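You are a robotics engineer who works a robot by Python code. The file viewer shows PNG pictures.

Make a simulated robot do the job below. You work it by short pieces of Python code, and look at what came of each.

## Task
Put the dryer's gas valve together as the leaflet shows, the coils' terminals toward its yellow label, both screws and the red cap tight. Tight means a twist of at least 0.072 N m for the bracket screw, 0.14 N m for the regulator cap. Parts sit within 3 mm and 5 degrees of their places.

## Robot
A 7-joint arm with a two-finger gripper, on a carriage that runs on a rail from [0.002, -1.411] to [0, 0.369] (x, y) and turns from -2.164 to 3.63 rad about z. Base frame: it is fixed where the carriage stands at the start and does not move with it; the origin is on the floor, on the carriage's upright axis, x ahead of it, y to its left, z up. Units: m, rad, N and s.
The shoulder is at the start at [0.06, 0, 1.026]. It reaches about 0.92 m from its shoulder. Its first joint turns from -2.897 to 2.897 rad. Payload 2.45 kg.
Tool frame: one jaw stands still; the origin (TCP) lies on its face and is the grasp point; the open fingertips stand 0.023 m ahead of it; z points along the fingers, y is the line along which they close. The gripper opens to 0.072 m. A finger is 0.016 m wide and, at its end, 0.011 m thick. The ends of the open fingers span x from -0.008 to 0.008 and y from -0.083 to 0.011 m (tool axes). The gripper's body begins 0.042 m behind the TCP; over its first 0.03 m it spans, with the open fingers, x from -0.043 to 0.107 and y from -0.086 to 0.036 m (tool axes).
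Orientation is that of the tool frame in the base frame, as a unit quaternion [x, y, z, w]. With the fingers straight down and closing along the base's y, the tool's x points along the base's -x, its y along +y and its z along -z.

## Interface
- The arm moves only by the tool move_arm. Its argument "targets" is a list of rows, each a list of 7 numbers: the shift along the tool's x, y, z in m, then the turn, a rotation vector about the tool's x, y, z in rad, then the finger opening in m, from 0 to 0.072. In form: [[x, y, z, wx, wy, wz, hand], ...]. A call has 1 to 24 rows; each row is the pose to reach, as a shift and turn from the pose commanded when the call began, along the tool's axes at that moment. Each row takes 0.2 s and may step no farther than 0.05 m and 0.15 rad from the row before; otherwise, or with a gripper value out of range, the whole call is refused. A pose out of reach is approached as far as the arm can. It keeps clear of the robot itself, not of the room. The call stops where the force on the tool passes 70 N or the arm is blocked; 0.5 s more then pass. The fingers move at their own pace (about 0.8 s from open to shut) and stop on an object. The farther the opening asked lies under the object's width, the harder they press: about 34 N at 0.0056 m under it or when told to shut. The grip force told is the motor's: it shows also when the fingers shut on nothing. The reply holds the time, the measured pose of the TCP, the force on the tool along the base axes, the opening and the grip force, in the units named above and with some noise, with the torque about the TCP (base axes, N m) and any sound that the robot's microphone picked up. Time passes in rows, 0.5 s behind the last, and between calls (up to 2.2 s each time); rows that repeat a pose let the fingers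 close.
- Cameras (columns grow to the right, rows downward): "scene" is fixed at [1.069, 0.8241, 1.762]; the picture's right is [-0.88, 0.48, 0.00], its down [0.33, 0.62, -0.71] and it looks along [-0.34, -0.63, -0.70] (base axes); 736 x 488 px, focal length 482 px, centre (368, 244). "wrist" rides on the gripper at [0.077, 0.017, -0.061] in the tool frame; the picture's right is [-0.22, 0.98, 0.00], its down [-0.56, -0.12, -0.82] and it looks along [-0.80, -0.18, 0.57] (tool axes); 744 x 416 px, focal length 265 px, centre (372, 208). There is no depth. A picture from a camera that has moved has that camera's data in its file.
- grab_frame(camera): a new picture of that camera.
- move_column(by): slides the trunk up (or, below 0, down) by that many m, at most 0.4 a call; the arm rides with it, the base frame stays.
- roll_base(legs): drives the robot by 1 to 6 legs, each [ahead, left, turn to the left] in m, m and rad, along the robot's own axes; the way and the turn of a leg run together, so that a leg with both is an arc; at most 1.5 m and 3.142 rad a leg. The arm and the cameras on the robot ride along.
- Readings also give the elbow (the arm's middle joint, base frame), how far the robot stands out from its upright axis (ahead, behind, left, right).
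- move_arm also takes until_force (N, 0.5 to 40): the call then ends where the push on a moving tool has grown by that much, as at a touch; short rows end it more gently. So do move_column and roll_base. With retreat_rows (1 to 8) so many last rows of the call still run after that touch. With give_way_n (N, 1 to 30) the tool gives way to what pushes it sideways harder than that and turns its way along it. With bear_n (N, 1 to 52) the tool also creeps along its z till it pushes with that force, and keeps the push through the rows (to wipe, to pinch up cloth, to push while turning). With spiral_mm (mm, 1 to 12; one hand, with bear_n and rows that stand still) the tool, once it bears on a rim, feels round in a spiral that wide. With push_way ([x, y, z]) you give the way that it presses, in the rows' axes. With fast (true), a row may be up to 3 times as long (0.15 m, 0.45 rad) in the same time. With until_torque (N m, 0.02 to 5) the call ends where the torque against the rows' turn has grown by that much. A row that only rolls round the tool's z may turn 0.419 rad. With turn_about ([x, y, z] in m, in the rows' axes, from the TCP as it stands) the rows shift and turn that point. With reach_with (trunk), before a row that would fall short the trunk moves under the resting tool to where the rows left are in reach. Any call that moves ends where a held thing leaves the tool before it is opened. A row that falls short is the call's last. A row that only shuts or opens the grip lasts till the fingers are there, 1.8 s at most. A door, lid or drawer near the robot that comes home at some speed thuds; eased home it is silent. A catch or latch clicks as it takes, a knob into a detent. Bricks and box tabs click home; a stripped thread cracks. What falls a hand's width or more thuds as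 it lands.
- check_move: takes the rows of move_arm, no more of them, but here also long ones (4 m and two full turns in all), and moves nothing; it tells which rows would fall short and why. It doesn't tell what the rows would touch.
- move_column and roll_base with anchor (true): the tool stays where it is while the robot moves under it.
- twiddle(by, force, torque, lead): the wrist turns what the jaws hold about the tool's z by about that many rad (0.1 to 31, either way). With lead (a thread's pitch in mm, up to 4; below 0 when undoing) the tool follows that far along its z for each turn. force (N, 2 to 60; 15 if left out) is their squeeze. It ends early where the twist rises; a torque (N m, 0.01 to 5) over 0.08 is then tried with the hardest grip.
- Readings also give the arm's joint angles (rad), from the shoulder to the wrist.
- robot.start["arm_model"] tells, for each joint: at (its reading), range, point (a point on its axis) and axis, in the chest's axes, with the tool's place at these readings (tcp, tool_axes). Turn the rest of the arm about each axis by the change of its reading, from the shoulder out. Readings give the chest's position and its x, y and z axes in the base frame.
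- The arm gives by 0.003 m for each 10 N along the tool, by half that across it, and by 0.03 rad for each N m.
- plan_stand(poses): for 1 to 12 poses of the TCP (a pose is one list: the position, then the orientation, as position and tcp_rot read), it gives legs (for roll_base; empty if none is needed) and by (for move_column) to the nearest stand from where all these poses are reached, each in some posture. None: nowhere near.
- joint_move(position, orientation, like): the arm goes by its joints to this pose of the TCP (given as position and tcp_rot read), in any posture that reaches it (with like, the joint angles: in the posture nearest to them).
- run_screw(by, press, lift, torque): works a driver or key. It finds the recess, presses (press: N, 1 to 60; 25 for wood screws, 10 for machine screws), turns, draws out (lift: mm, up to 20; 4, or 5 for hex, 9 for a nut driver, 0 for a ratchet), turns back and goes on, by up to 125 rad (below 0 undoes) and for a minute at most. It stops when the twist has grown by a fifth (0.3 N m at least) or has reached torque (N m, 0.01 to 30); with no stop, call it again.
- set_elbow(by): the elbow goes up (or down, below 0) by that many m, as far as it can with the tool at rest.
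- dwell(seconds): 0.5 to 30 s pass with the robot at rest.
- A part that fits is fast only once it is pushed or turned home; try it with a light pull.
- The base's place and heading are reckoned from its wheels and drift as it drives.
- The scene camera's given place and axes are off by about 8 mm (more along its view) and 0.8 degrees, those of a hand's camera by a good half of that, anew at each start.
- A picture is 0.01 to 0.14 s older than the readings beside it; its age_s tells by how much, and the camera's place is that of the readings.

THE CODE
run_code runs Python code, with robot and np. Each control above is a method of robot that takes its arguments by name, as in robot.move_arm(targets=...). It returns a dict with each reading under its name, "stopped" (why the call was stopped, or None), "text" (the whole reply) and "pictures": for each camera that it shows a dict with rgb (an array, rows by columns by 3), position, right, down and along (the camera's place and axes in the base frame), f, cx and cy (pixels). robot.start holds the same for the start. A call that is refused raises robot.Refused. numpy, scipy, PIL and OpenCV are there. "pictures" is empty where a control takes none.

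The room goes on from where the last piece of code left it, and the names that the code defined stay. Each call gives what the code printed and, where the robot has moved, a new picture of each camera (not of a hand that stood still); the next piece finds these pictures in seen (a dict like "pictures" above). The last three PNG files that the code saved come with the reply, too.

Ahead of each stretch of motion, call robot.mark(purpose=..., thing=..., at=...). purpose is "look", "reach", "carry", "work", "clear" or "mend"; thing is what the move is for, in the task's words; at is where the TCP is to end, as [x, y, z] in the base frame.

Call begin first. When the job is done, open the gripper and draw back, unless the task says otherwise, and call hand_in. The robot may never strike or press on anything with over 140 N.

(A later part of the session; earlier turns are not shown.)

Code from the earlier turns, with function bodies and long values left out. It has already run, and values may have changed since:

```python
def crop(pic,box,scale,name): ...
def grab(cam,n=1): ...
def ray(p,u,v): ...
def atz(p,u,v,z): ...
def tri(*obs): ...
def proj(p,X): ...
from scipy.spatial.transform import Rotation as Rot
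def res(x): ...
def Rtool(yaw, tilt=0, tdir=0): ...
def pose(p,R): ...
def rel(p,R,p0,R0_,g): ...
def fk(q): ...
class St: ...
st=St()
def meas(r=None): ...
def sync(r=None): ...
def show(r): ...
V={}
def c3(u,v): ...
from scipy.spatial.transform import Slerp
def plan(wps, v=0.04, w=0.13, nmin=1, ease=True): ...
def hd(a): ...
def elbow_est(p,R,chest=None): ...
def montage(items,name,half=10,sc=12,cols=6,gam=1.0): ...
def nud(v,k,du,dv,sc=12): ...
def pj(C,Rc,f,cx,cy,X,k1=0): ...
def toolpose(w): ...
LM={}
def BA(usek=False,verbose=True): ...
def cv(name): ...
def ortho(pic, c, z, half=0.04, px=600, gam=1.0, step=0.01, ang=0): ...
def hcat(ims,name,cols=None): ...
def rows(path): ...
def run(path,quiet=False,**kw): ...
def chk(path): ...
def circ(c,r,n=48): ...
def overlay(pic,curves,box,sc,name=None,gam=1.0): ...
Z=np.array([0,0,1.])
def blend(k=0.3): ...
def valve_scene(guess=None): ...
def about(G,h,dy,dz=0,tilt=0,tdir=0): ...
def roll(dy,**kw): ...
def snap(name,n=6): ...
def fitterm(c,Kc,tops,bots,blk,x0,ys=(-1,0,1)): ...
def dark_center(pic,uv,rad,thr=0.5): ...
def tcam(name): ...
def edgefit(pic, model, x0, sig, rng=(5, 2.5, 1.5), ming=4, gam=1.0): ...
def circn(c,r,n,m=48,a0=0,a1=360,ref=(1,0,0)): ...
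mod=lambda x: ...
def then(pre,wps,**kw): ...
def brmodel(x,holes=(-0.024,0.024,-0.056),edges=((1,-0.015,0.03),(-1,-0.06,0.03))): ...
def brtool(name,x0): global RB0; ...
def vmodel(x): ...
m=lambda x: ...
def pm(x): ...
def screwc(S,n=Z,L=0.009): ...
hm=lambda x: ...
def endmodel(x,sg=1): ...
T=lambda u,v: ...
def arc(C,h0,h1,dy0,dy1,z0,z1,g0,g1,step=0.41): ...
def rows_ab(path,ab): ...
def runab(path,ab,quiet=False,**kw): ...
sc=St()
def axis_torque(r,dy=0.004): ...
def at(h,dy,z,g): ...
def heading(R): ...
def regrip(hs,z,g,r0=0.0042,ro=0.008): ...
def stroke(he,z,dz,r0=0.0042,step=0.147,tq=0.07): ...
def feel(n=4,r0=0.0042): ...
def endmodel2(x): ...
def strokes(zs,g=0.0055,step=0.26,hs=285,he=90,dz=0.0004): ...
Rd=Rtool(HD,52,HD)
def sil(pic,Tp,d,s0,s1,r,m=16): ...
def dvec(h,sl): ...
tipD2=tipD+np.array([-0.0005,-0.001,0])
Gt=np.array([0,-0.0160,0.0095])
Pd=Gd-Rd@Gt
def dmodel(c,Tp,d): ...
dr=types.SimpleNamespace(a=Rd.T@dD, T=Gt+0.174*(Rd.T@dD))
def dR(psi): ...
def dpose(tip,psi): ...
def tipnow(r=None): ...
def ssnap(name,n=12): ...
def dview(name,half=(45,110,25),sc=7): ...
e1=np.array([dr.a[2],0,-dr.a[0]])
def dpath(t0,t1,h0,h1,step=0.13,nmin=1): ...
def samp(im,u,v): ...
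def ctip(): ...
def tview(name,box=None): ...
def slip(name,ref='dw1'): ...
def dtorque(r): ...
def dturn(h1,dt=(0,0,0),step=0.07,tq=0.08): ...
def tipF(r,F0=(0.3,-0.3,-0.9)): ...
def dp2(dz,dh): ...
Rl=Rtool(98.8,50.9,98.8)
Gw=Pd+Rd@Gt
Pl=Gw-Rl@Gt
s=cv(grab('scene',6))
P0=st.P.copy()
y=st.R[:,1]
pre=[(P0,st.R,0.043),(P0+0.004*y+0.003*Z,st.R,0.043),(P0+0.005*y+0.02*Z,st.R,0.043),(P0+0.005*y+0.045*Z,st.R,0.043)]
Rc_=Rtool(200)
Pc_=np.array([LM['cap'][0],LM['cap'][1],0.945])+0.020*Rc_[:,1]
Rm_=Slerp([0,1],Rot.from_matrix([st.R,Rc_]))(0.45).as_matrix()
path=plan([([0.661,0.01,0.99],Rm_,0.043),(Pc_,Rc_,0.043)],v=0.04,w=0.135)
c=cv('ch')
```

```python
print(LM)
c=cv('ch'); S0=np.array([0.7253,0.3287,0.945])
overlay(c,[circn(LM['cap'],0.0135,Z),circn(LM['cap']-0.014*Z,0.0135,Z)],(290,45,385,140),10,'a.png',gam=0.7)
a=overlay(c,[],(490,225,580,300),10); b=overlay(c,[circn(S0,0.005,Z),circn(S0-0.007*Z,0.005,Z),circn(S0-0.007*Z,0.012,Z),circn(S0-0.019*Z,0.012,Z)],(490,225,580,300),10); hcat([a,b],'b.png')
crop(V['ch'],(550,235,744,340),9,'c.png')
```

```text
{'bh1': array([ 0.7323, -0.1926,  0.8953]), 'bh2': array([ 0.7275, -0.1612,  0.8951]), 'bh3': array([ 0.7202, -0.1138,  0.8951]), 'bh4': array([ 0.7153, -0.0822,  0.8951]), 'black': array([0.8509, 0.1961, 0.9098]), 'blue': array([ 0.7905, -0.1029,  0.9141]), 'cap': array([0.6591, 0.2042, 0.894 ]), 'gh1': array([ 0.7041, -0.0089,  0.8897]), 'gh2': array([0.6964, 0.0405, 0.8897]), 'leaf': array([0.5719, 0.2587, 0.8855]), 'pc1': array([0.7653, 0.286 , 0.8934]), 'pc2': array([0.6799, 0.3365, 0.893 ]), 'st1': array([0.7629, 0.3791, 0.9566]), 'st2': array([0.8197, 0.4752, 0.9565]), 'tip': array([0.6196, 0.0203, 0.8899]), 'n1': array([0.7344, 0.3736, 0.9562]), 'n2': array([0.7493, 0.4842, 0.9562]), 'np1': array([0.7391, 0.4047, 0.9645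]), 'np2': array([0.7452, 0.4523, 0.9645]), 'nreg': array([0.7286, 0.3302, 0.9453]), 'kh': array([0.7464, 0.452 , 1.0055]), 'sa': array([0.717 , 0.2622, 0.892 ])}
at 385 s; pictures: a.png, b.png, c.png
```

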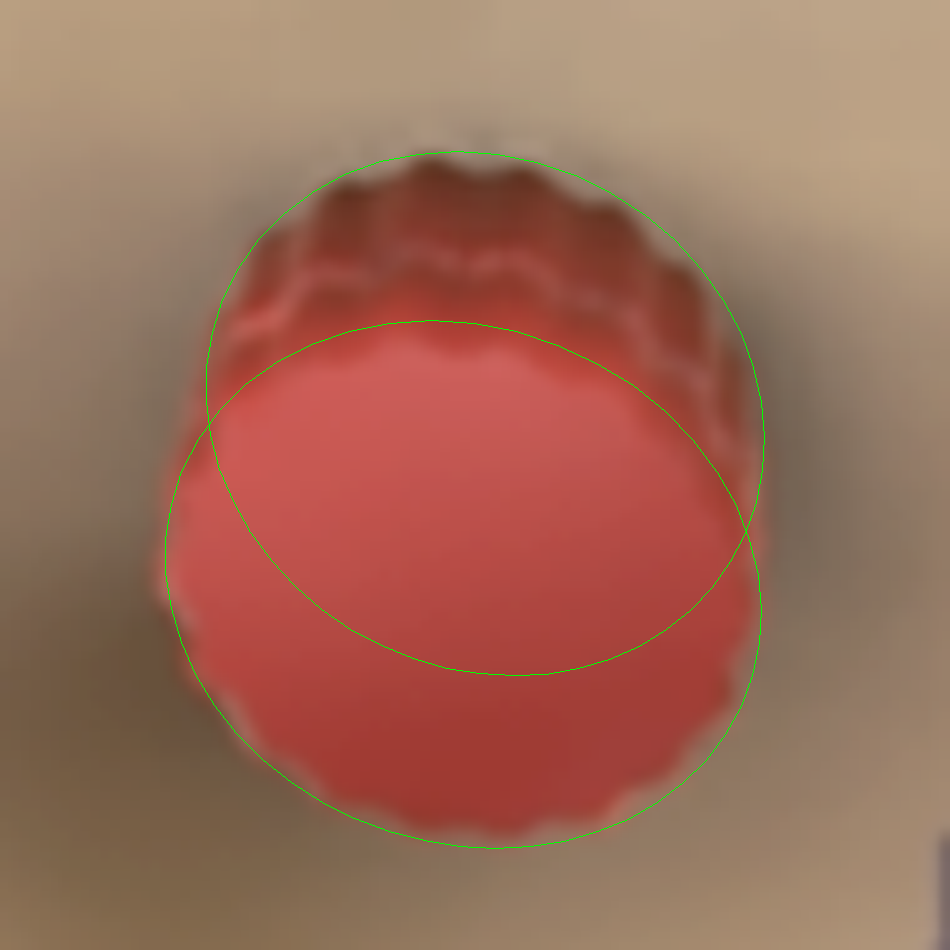

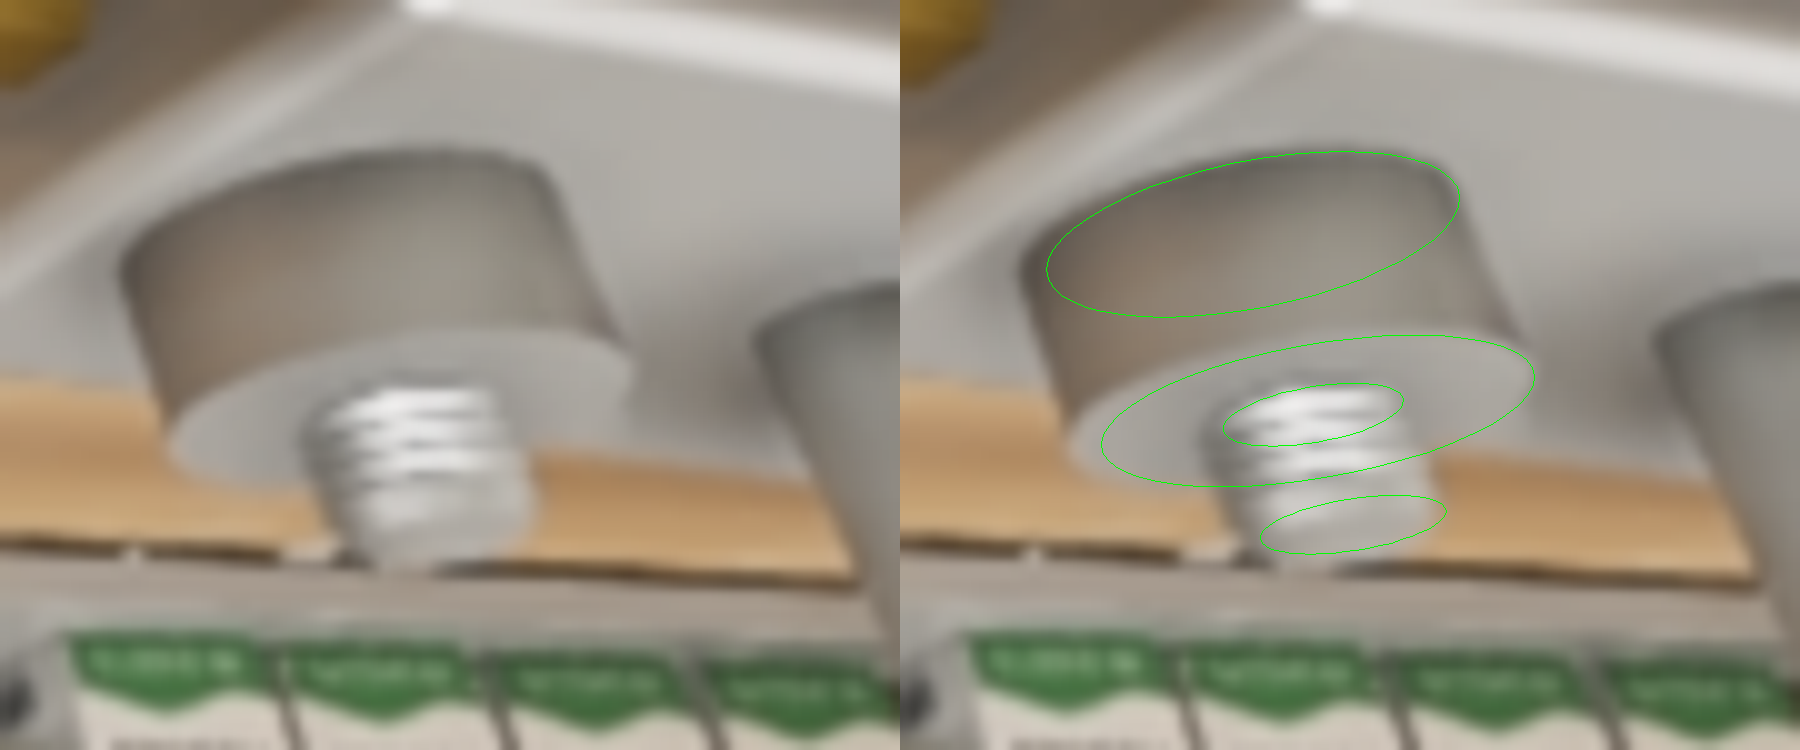

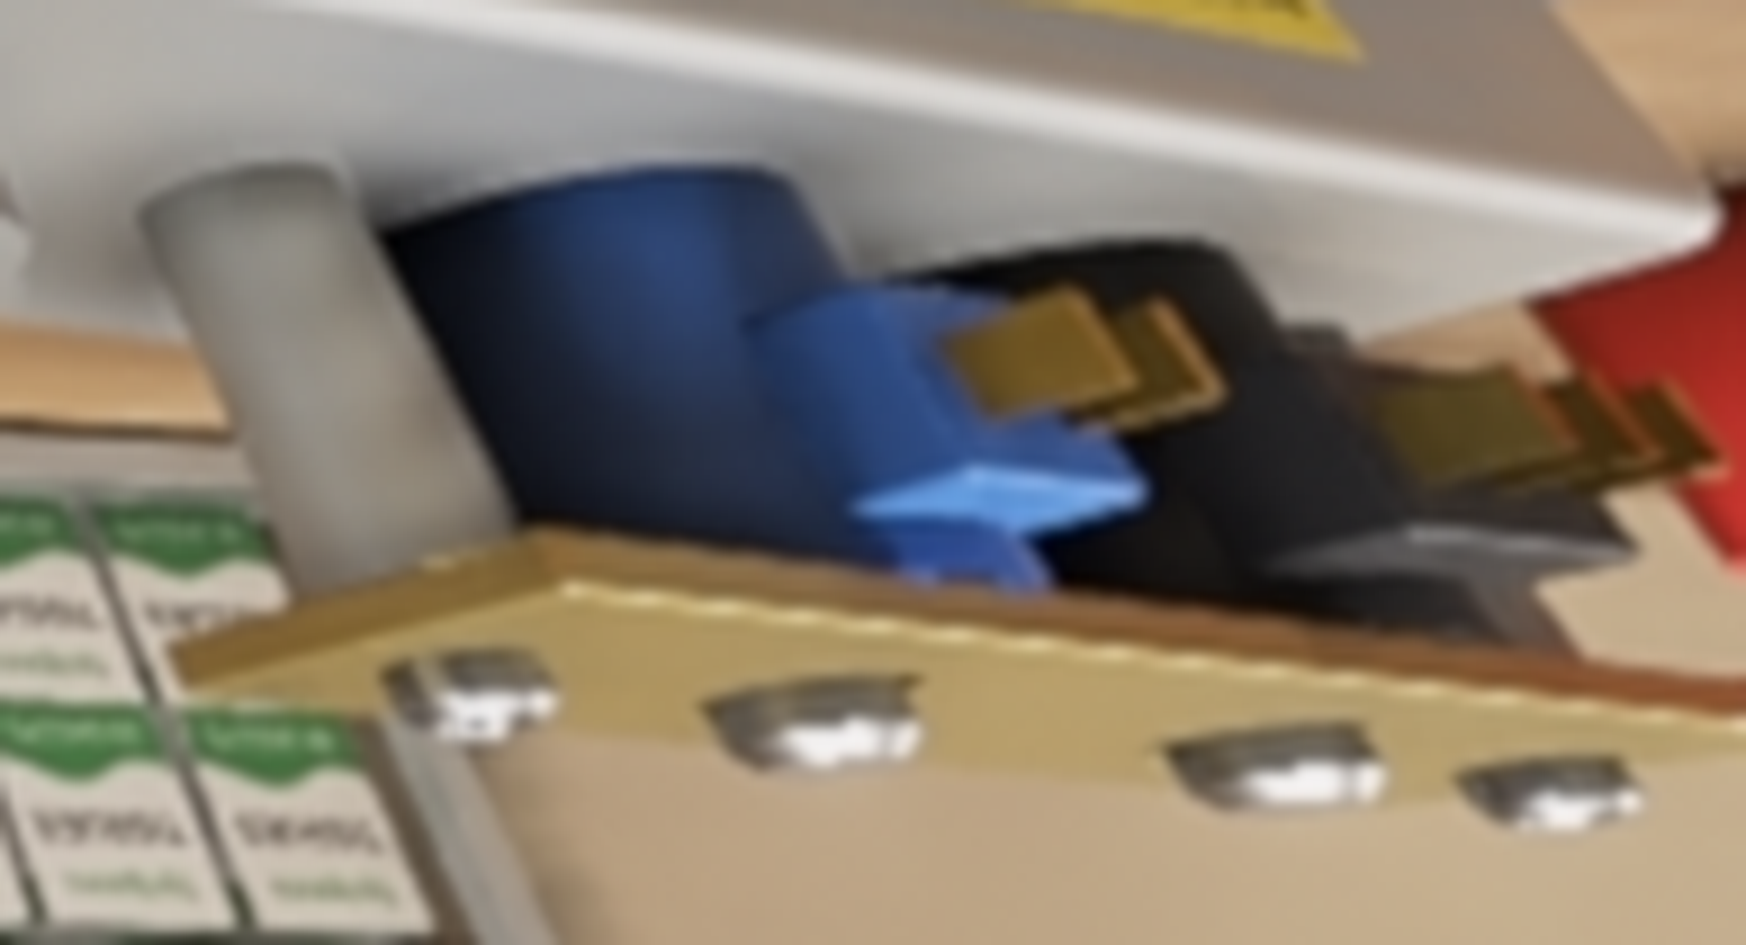

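```python
Pm,Rm=toolpose(V['ch']); off=Pm-st.P; print(off,Rot.from_matrix(Rm@st.R.T).as_rotvec())
Cc=LM['cap'][:2]+[0.0001,-0.0002]-0.7*off[:2]; sc.C=np.array([Cc[0],Cc[1],0])
path=[at(200,0.019,0.932,0.039),at(200,0.017,0.916,0.036),at(200,0.0155,0.9085,0.036),at(200,0.0138,0.9065,0.036),at(200,0.0136,0.9065,0.036)]
robot.mark(purpose='reach',thing='red cap',at=[float(v) for v in path[-1][0]])
r=run(path)
snap('cg0',6)
c=tcam('cg0'); ct=np.array([0,-0.0136,0.9065-0.8945]); ez=np.array([0,0,1.])
overlay(c,[circn(ct,0.0135,ez),circn(ct+0.0145*ez,0.0135,ez)],(270,95,430,225),7,'a.png',gam=0.7)
```

```text
[0.0016 0.0019 0.0006] [ 0.0048  0.0028 -0.0004]
t 386.2 stop: None | p [0.6547, 0.2183, 0.9068] F [0.1, 0.5, -0.1] M [0.02, 0.04, 0.01] g 0.0362 0.1
   q [-0.34, 1.052, 0.066, 1.25, -0.332, 0.984, -0.197] elb [0.4108, 0.1098, 1.276] chest [0.0011, -0.0133, 1.1074] base [-0.0001, -0.0164, -0.004]
    ["joints allow a turn about the tool's z of: [4.712, -3.142]"]
at 386 s; pictures: scene, wrist, a.png
```

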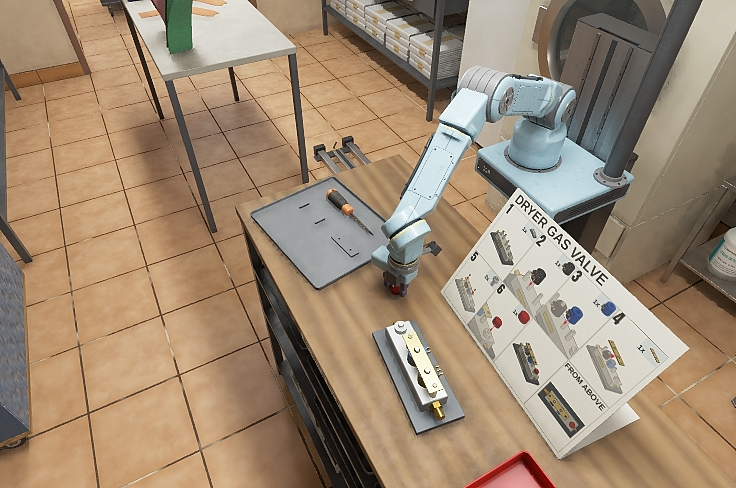

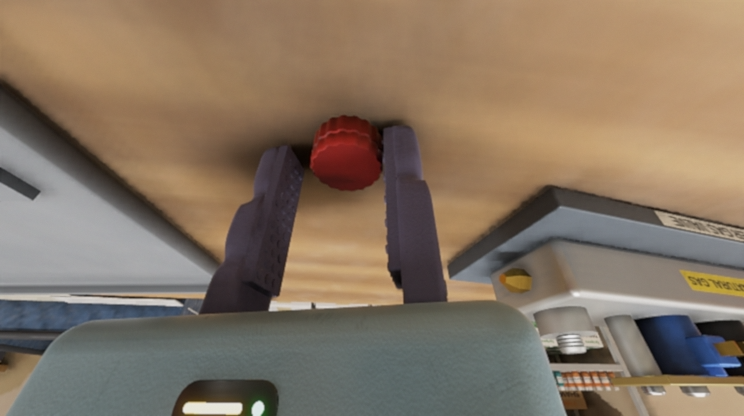

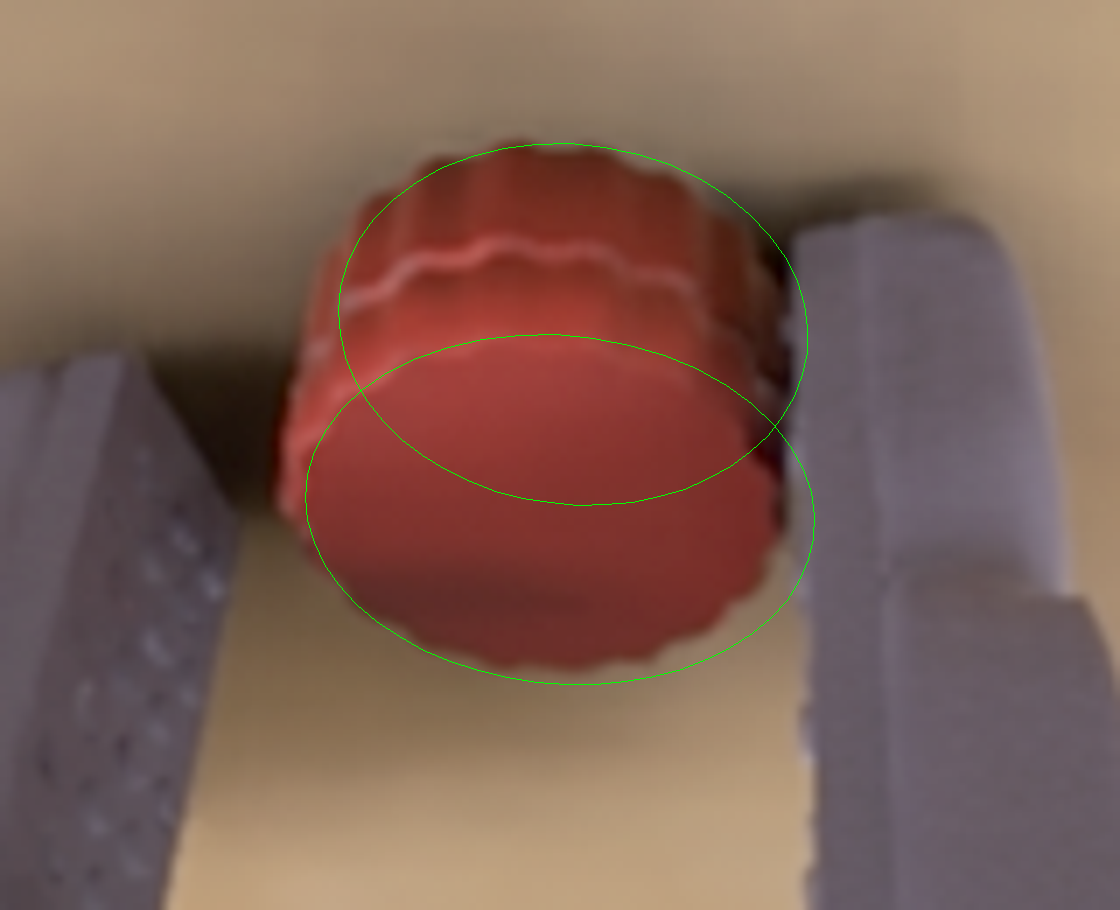

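```python
r=run([at(200,0.0126,0.9065,0.033),at(200,0.0126,0.9065,0.018)])
snap('cg',6)
if 0.023<r['grip_width']<0.03:
    robot.mark(purpose='carry',thing='red cap',at=[0.712,0.325,0.975])
    Ra=Rtool(265); path=plan([(st.P+0.02*Z,Rtool(203),0.018),(np.array([0.685,0.255,0.985])+0.0135*Ra[:,1],Ra,0.018)],v=0.025,w=0.135)
    print(len(path),chk(path),elbow_est(*path[-1][:2]))
    r=run(path)
    roll(0.30,anchor=True)
    snap('c1',6)
c=tcam('cg'); 
overlay(c,[circn(ct,0.0135,ez),circn(ct+0.0145*ez,0.0135,ez)],(270,95,430,225),7,'a.png',gam=0.7)
```

```text
t 387.0 stop: None | p [0.6546, 0.2164, 0.9064] F [-0.3, 0.6, -0.3] M [-0.02, -0.01, 0.01] g 0.0257 32.9
   q [-0.339, 1.051, 0.066, 1.251, -0.332, 0.983, -0.199] elb [0.4104, 0.1097, 1.2749] chest [0.001, -0.0132, 1.1074] base [-0.0001, -0.0164, -0.004]
    ["joints allow a turn about the tool's z of: [4.712, -3.142]"]
10 every row is in reach (np.float64(0.67), array([0.3948, 0.1341, 1.2893]), array([0.6716, 0.2562, 1.1666]))
t 389.5 stop: None | p [0.673, 0.2573, 0.9854] F [0.1, -0.3, 0.0] M [0.02, 0.02, -0.01] g 0.0257 32.7
   q [-0.291, 1.042, 0.297, 1.033, -0.644, 1.3, -1.278] elb [0.4109, 0.1031, 1.2801] chest [0.001, -0.0133, 1.1074] base [-0.0001, -0.0164, -0.004]
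    ["joints allow a turn about the tool's z of: [5.76, -1.92]"]
rolled [-0.0014  0.3054  0.    ] tcp moved [ 0.0018  0.003  -0.0006]
t 396.0 stop: None | p [0.6734, 0.2592, 0.9844] F [-0.3, 0.7, -0.2] M [0.0, -0.01, 0.0] g 0.0257 33.2
   q [0.218, 0.899, 0.314, 1.36, -0.595, 1.093, -1.616] elb [0.3937, 0.2232, 1.3314] chest [-0.0006, 0.2872, 1.1081] base [-0.0015, 0.289, -0.004]
at 396 s; pictures: scene, wrist, a.png
```

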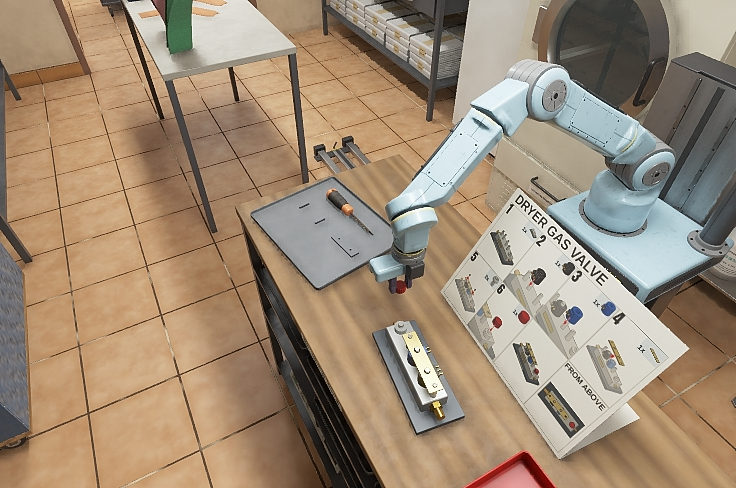

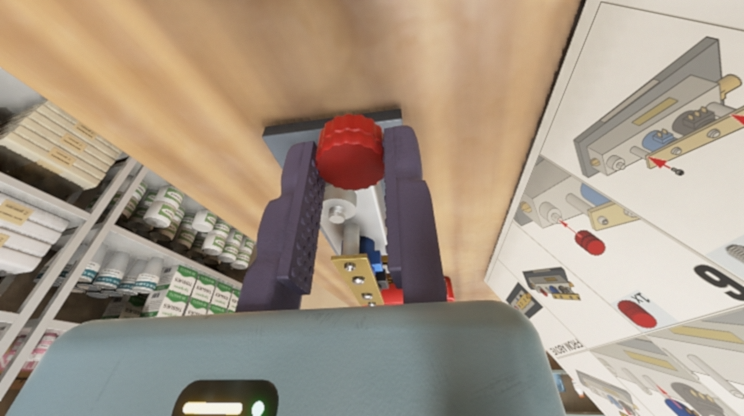

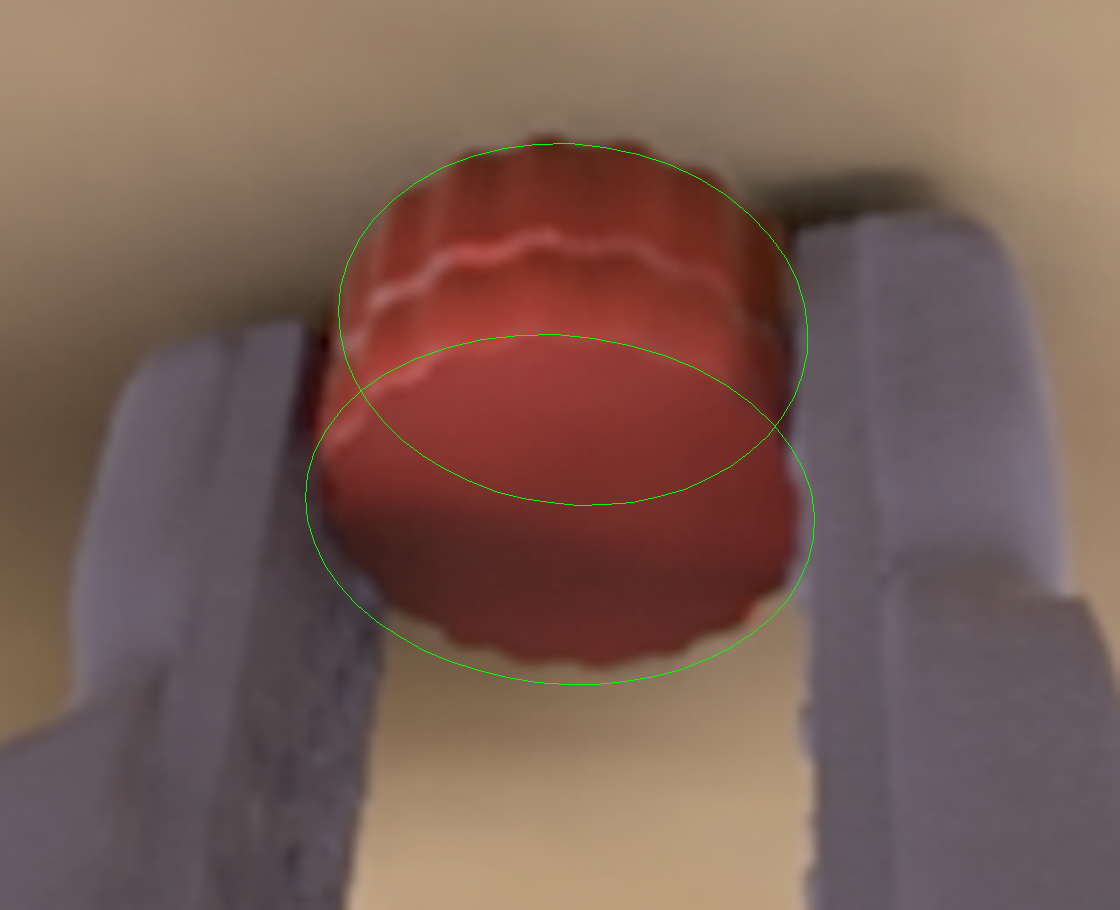

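```python
def bossfit(name,S,show_=None):
    c=cv(name); a0=np.degrees(np.arctan2(*(c['position']-S)[1::-1]))
    def arcp(C,r,z,a1,a2,n=24): return np.array([[C[0]+r*np.cos(t),C[1]+r*np.sin(t),z] for t in np.radians(np.linspace(a0+a1,a0+a2,n))])
    def model(x): return [arcp(x,x[3],x[2],-100,100,40),arcp(x,x[3],x[2]-0.012,-75,75)]
    x,e,ok=edgefit(c,model,[S[0],S[1],0.938,0.013],[0.01,0.01,0.0001,0.0001],rng=(4,2,1.5))
    uv=proj(c,[x[0],x[1],0.938]); box=(int(uv[0])-50,int(uv[1])-50,int(uv[0])+50,int(uv[1])+60)
    if show_: overlay(c,model(x)+[circn(np.array([x[0],x[1],0.946]),0.005,Z)],box,8,show_)
    print(name,x,round(e,2),ok); return x
bossfit('ch',S0); x=bossfit('c1',S0,'a.png')
Pm,Rm=toolpose(V['c1']); print(Pm-st.P)
sc.C=np.array([x[0],x[1],0])
if np.linalg.norm(x[:2]-S0[:2])<0.005:
    tgt=at(285,0.0132,0.980,0.018)
    robot.mark(purpose='carry',thing='red cap onto the regulator',at=[float(v) for v in tgt[0]-0.009*Z])
    path=plan([(tgt[0]+[-0.003,-0.005,0.005],Rtool(284),0.018),tgt],v=0.022)
    r=run(path); sc.h=285
    snap('c2',8); x=bossfit('c2',np.r_[x[:2],0.945],'b.png')
    Pm,Rm=toolpose(V['c2']); print(Pm-st.P,Rot.from_matrix(Rm@st.R.T).as_rotvec(),'cap bottom',Pm+Rm@[0.0007,-0.0132,0.0265])
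```

```text
ch [0.728  0.3297 0.9368 0.0131] 0.12 1.0
c1 [0.7251 0.3278 0.938  0.013 ] 0.13 0.625
[0.0008 0.0001 0.0004]
t 398.1 stop: None | p [0.7133, 0.3231, 0.981] F [-0.4, -0.4, 0.0] M [0.0, 0.0, -0.01] g 0.0257 33.2
   q [0.113, 1.009, 0.367, 1.147, -0.698, 1.232, -1.902] elb [0.4187, 0.2585, 1.2942] chest [-0.0006, 0.2874, 1.1081] base [-0.0015, 0.289, -0.004]
    ["joints allow a turn about the tool's z of: [6.283, -1.222]"]
c2 [0.7261 0.3294 0.938  0.0129] 0.13 0.953125
[ 0.0009 -0.0002  0.0011] [ 0.0007  0.0017 -0.003 ] cap bottom [0.7262 0.3269 0.9546]
at 398 s; pictures: scene, wrist, a.png, b.png
```

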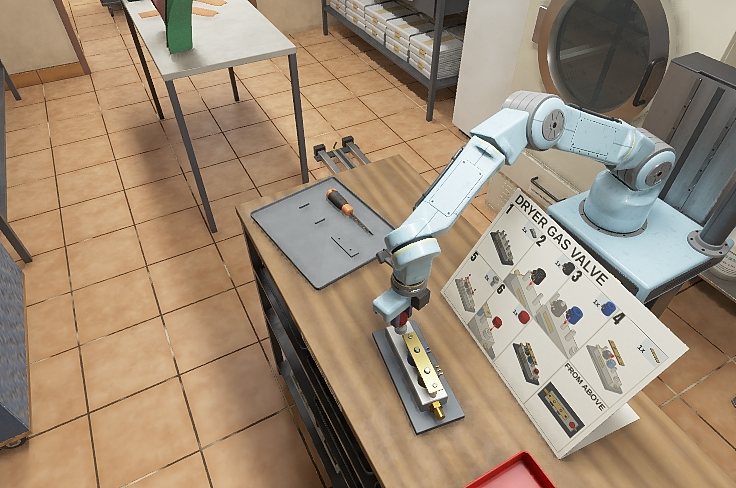

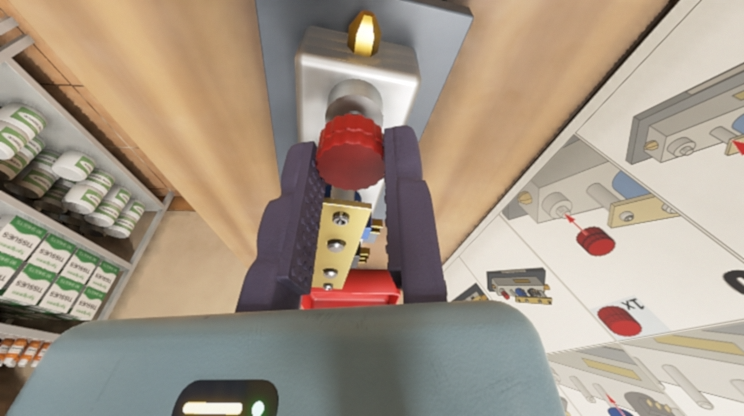

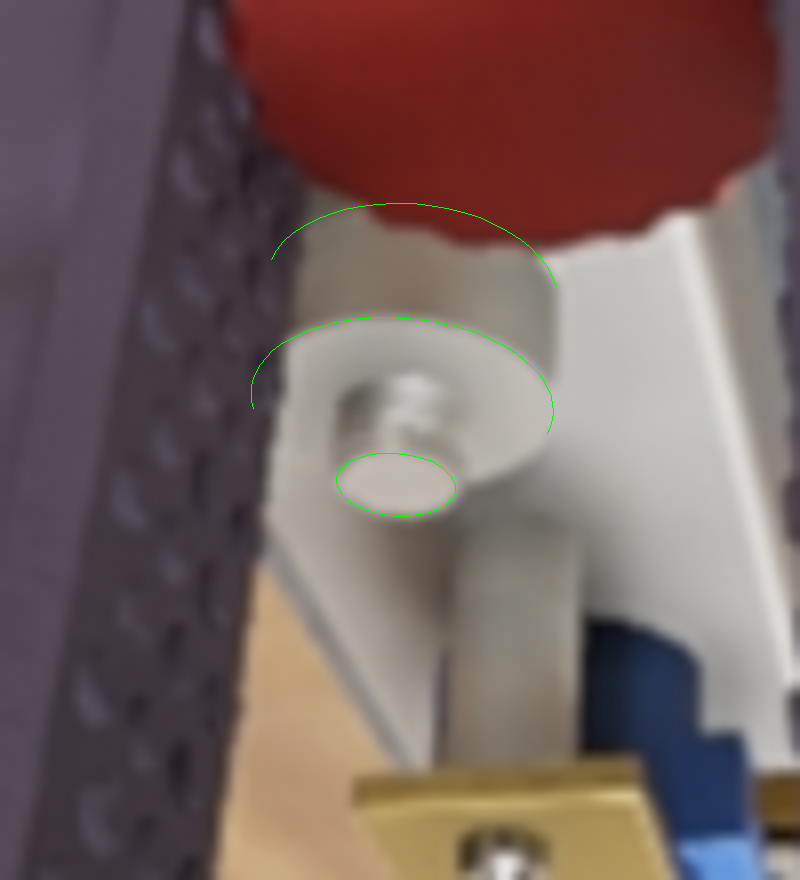

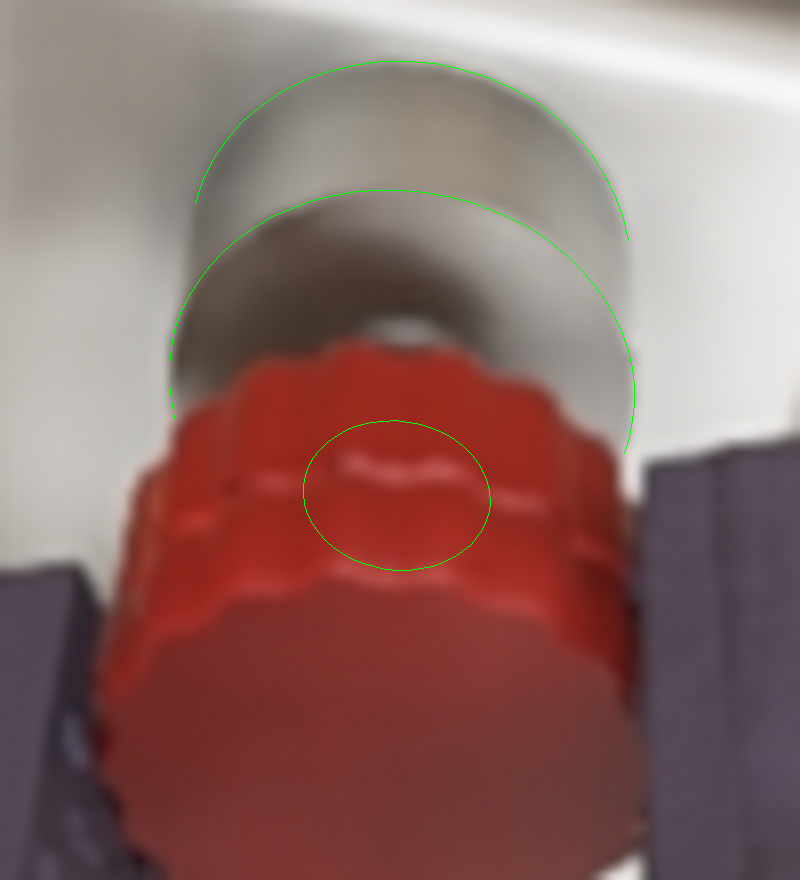

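```python
sc.C=sc.C+[-0.0001,0.0024,0]
path=[at(285,0.0132,z,0.018) for z in (0.9765,0.9735,0.972,0.9707,0.9695,0.9683,0.9671,0.9659,0.9647)]
r=run(path,until_force=3)
snap('c3',8)
Pm,Rm=toolpose(V['c3']); print('cap bottom',Pm+Rm@[0.0007,-0.0132,0.0265])
x=bossfit('c3',np.r_[x[:2],0.945],'b.png')
```

```text
resync; off by [ 0.0017 -0.0004  0.005 ]
t 400.1 stop: stopped in row 7: the force on the tool changed by as much as was asked; the commanded pose now lies on the row's line, as far along as the tool got | p [0.7139, 0.3264, 0.9697] F [0.9, 0.8, 0.6] M [-0.02, 0.06, -0.01] g 0.0257 33.2
   q [0.108, 1.025, 0.363, 1.147, -0.698, 1.215, -1.89] elb [0.4248, 0.258, 1.2861] chest [-0.0006, 0.2874, 1.1081] base [-0.0015, 0.289, -0.004]
    ["joints allow a turn about the tool's z of: [6.283, -1.222]", "stopped in row 7: the force on the tool changed by as much as was asked; the commanded pose now lies on the row's line, as far along as the tool got"]
cap bottom [0.7261 0.3292 0.9433]
c3 [0.7258 0.3288 0.938  0.0128] 0.14 0.953125
at 400 s; pictures: scene, wrist, b.png
```

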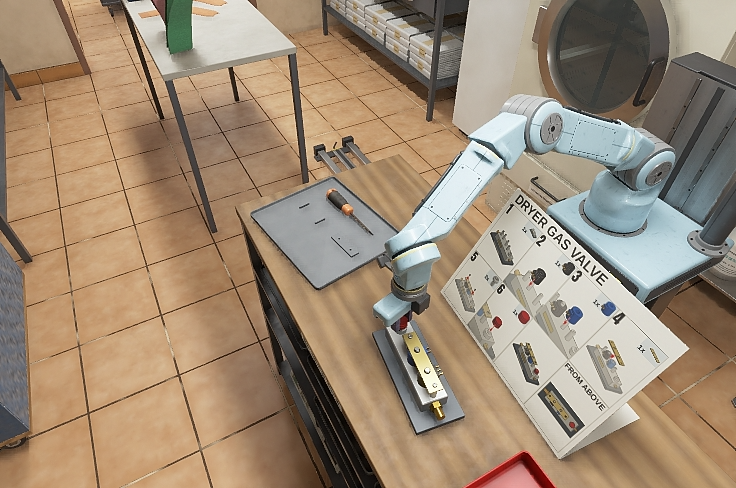

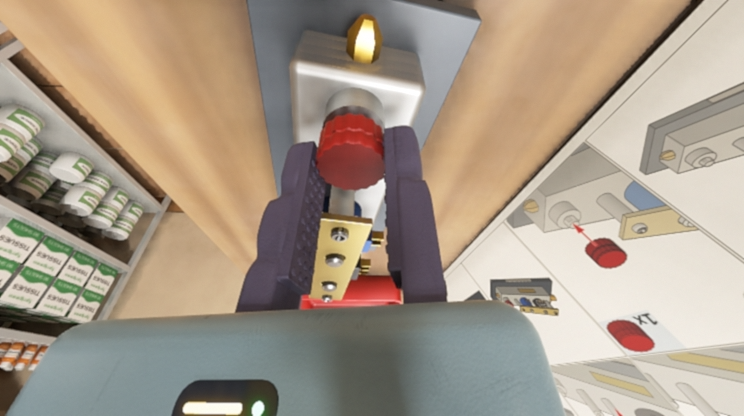

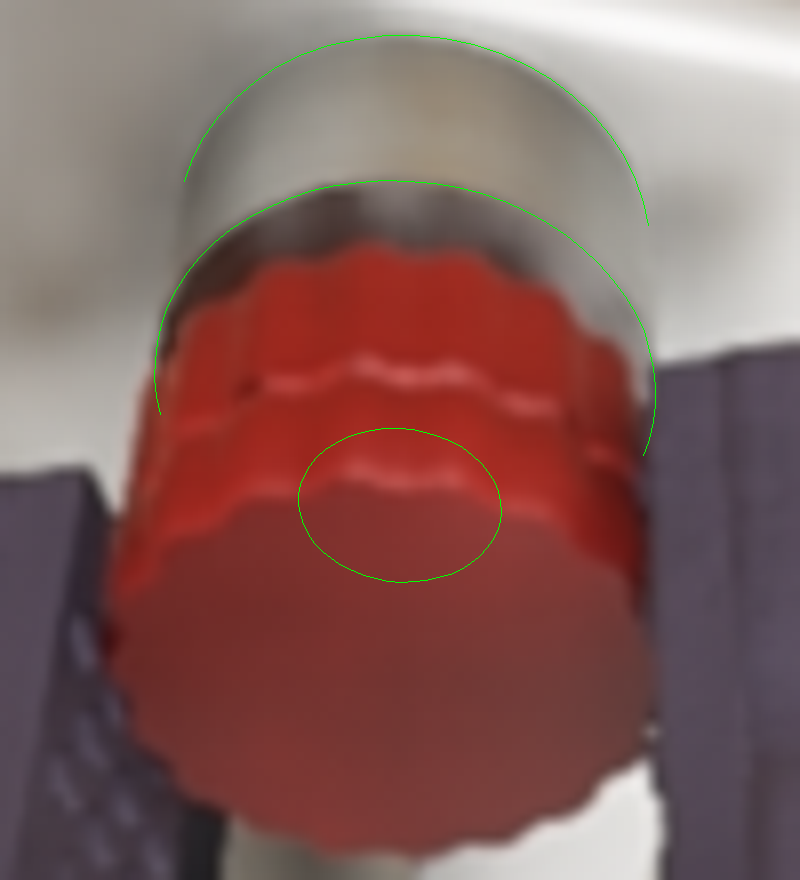

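```python
st.P,st.R,st.g=at(285,0.0132,0.9697,0.018)
sc.C=np.array([0.7254,0.3294,0]); sc.x=0.0006
def cat(h,dy,z,g): R=Rtool(h); return (np.array([sc.C[0],sc.C[1],z])+dy*R[:,1]-sc.x*R[:,0],R,g)
def cstroke(he,z,r0=0.0132,step=0.147,tq=0.08,pitch=0.00175):
    hs=sc.h; n=int(np.ceil(np.radians(hs-he)/step)); hh=hs+(he-hs)*np.arange(1,n+1)/n
    path=[cat(h,r0,z-pitch*(hs-h)/360,st.g) for h in hh]
    kw=dict(fast=True) if step>0.15 else {}
    if tq: kw['until_torque']=tq
    r=runab(path,[sc.x,-r0,0],**kw); sc.h=he
    if r['stopped']: st.P,st.R=meas(); sc.h=heading(st.R)
    print('h',round(sc.h,1),'T',round(axis_torque(r,r0),3),'d',meas()[0]-st.P); return r
robot.mark(purpose='work',thing='red cap',at=[float(v) for v in cat(90,0.0132,0.968,0)[0]])
r=cstroke(88,0.9678)
snap('c4',8); Pm,Rm=toolpose(V['c4']); print('cap bottom',Pm+Rm@[0.0007,-0.0132,0.0265])
crop(V['c4'],(260,50,440,210),6,'b.png')
```

```text
t 406.1 stop: None | p [0.7379, 0.328, 0.969] F [-5.9, 0.1, 3.3] M [-0.01, -0.05, 0.01] g 0.0257 32.7
   q [-0.229, 1.103, -0.4, 0.983, 0.026, 1.319, 1.096] elb [0.435, 0.3549, 1.259] chest [-0.0011, 0.2875, 1.1081] base [-0.0015, 0.289, -0.004]
    ["joints allow a turn about the tool's z of: [2.967, -4.538]"]
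h 88 T 0.008 d [-0.0007 -0.0003  0.0022]
cap bottom [0.7248 0.3289 0.9425]
at 406 s; pictures: scene, wrist, b.png
```

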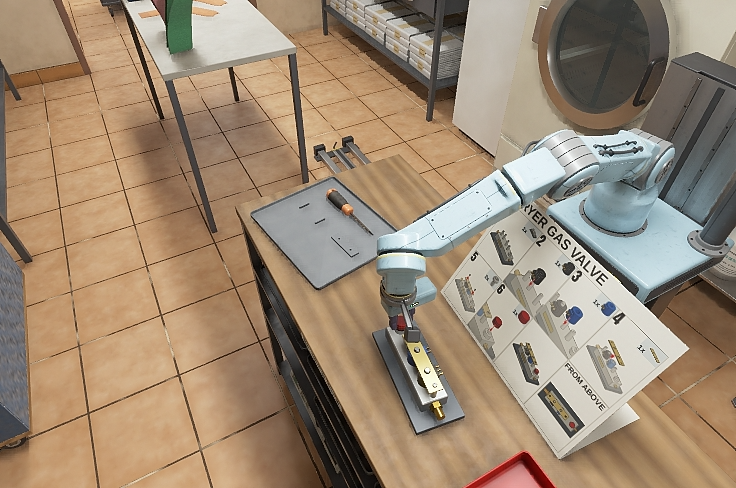

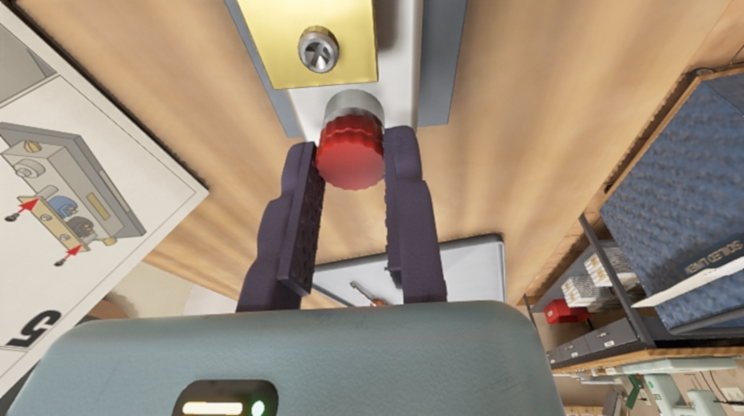

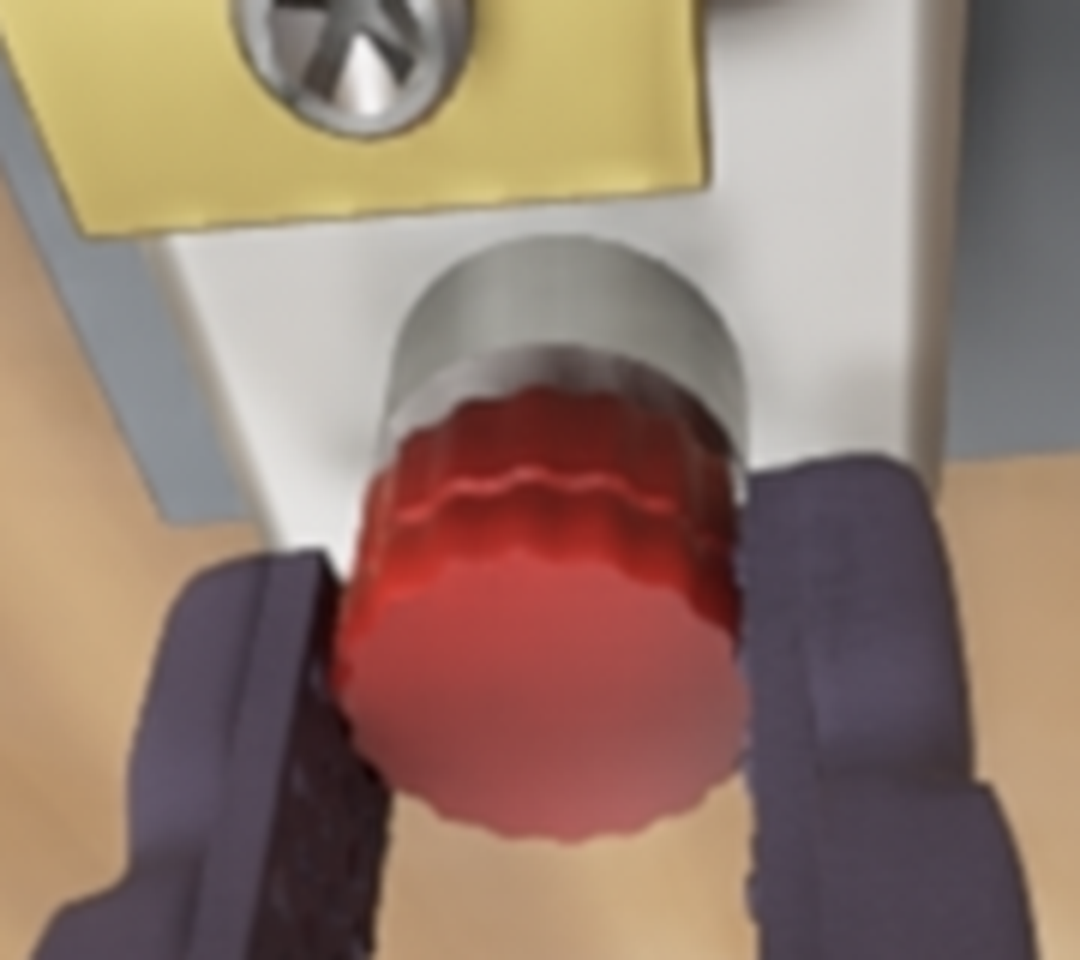

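```python
c=cv('c4'); A=atz(c,260+85/6,50+238/6,0.9595); B=atz(c,260+710/6,50+186/6,0.9595); u=(B-A)/np.linalg.norm(B-A); dd=np.array([0.725,0.329,0.9595])-A; gap=np.linalg.norm(dd-u*(dd@u)); print(A,B,gap)
sc.C=np.array([0.7250,0.3294,0]); sc.x=0.0
def cregrip(hs,z,g,r0=0.0127,go=0.033):
    ro=go/2-0.0002; n=int(np.ceil(np.radians(hs-sc.h-16)/0.4))
    path=[(st.P,st.R,go),cat(sc.h+6,ro,z+0.0005,go)]+[cat(h,ro,z+0.0005,go) for h in np.linspace(sc.h+6,hs-10,n+1)[1:]]+[cat(hs,r0+0.0015,z,go),cat(hs,r0,z,go),cat(hs,r0,z,g)]
    r=robot.move_arm(targets=rows(path),fast=True); st.last=r; st.P,st.R,st.g=path[-1]; sc.h=hs
    print('grip t',r['t'],r['stopped'],'F',r['force'],'w',r['grip_width'],r['grip_force'],'d',meas()[0]-st.P,'elb',r['elbow'][2],[l for l in r['text'].split('\n') if 'sound' in l or 'hear' in l]); return r
if gap>0.033:
    r=cregrip(285,0.9680,0.0242)
    snap('c5',4)
    if not r['stopped'] and r['grip_force']>4 and np.linalg.norm(r['force'])<9:
        r=cstroke(88,0.9676,r0=0.0127,step=0.25)
        snap('c6',4)
        hcat([overlay(cv(k),[],(280,60,420,210),4) for k in ('c3','c4','c5','c6')],'b.png',2)
```

```text
[0.7157 0.3655 0.9595] [0.7429 0.3609 0.9595] 0.0344141658501594
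grip t 409.8 None F [-3.9, 0.8, 1.3] w 0.0267 12.4 d [ 0.0002 -0.0018  0.0003] elb 1.2883 []
t 413.6 stop: None | p [0.7379, 0.3278, 0.9677] F [1.7, 1.5, 2.3] M [0.04, -0.02, 0.0] g 0.0267 13.1
   q [-0.23, 1.107, -0.407, 0.977, 0.033, 1.328, 1.086] elb [0.4305, 0.3585, 1.259] chest [-0.0006, 0.2875, 1.1081] base [-0.0015, 0.289, -0.004]
    ["joints allow a turn about the tool's z of: [2.967, -4.538]"]
h 88 T 0.02 d [ 0.0002 -0.0012  0.0011]
at 414 s; pictures: scene, wrist, b.png
```

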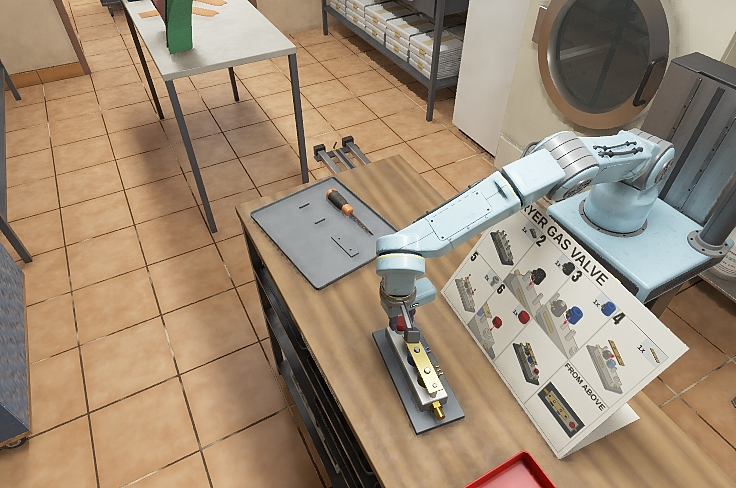

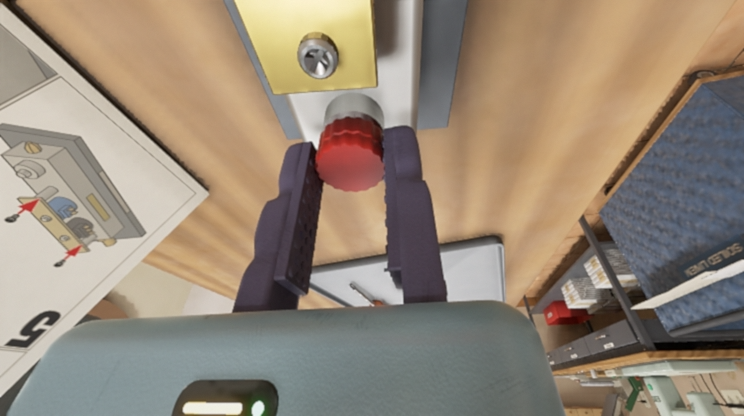

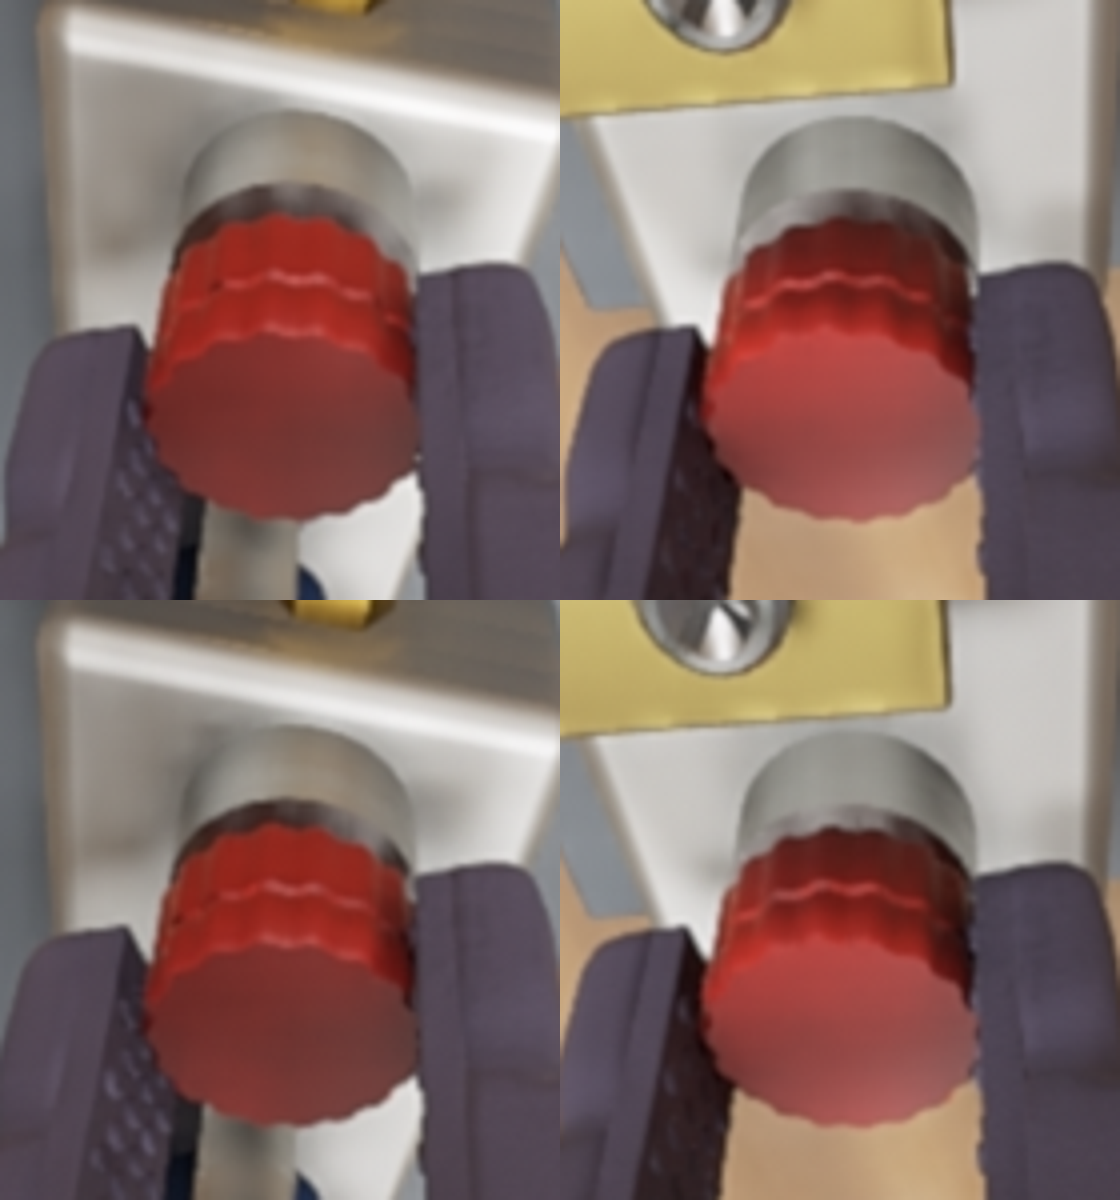

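```python
z=0.9672; names=['c6']
sc.C=np.array([0.7249,0.3296,0])
for i in range(4):
    r=cregrip(285,z,0.0242,r0=0.0131)
    if r['stopped'] or r['grip_force']<4 or np.linalg.norm(r['force'])>9: break
    r=cstroke(88,z-0.0003,r0=0.0131,step=0.25 if i<2 else 0.2)
    nm='c%d'%(7+i); snap(nm,4); names.append(nm); z-=0.0008
    if r['stopped'] or axis_torque(r,0.0131)>0.07 or np.linalg.norm(r['force'])>9: break
hcat([overlay(cv(k),[],(280,60,420,210),4) for k in names],'b.png',3)
```

```text
grip t 416.9 None F [0.0, 0.6, -0.3] w 0.0255 9.4 d [0.002  0.0003 0.0011] elb 1.2845 []
t 420.5 stop: None | p [0.7388, 0.3276, 0.9682] F [-3.0, 1.0, 0.1] M [-0.05, 0.05, 0.06] g 0.0255 10.1
   q [-0.232, 1.11, -0.412, 0.977, 0.042, 1.33, 1.08] elb [0.4321, 0.3587, 1.2583] chest [-0.0008, 0.2874, 1.1081] base [-0.0015, 0.289, -0.004]
    ["joints allow a turn about the tool's z of: [2.967, -4.538]"]
h 88 T 0.072 d [ 0.0008 -0.0015  0.0023]
at 420 s; pictures: scene, wrist, b.png
```

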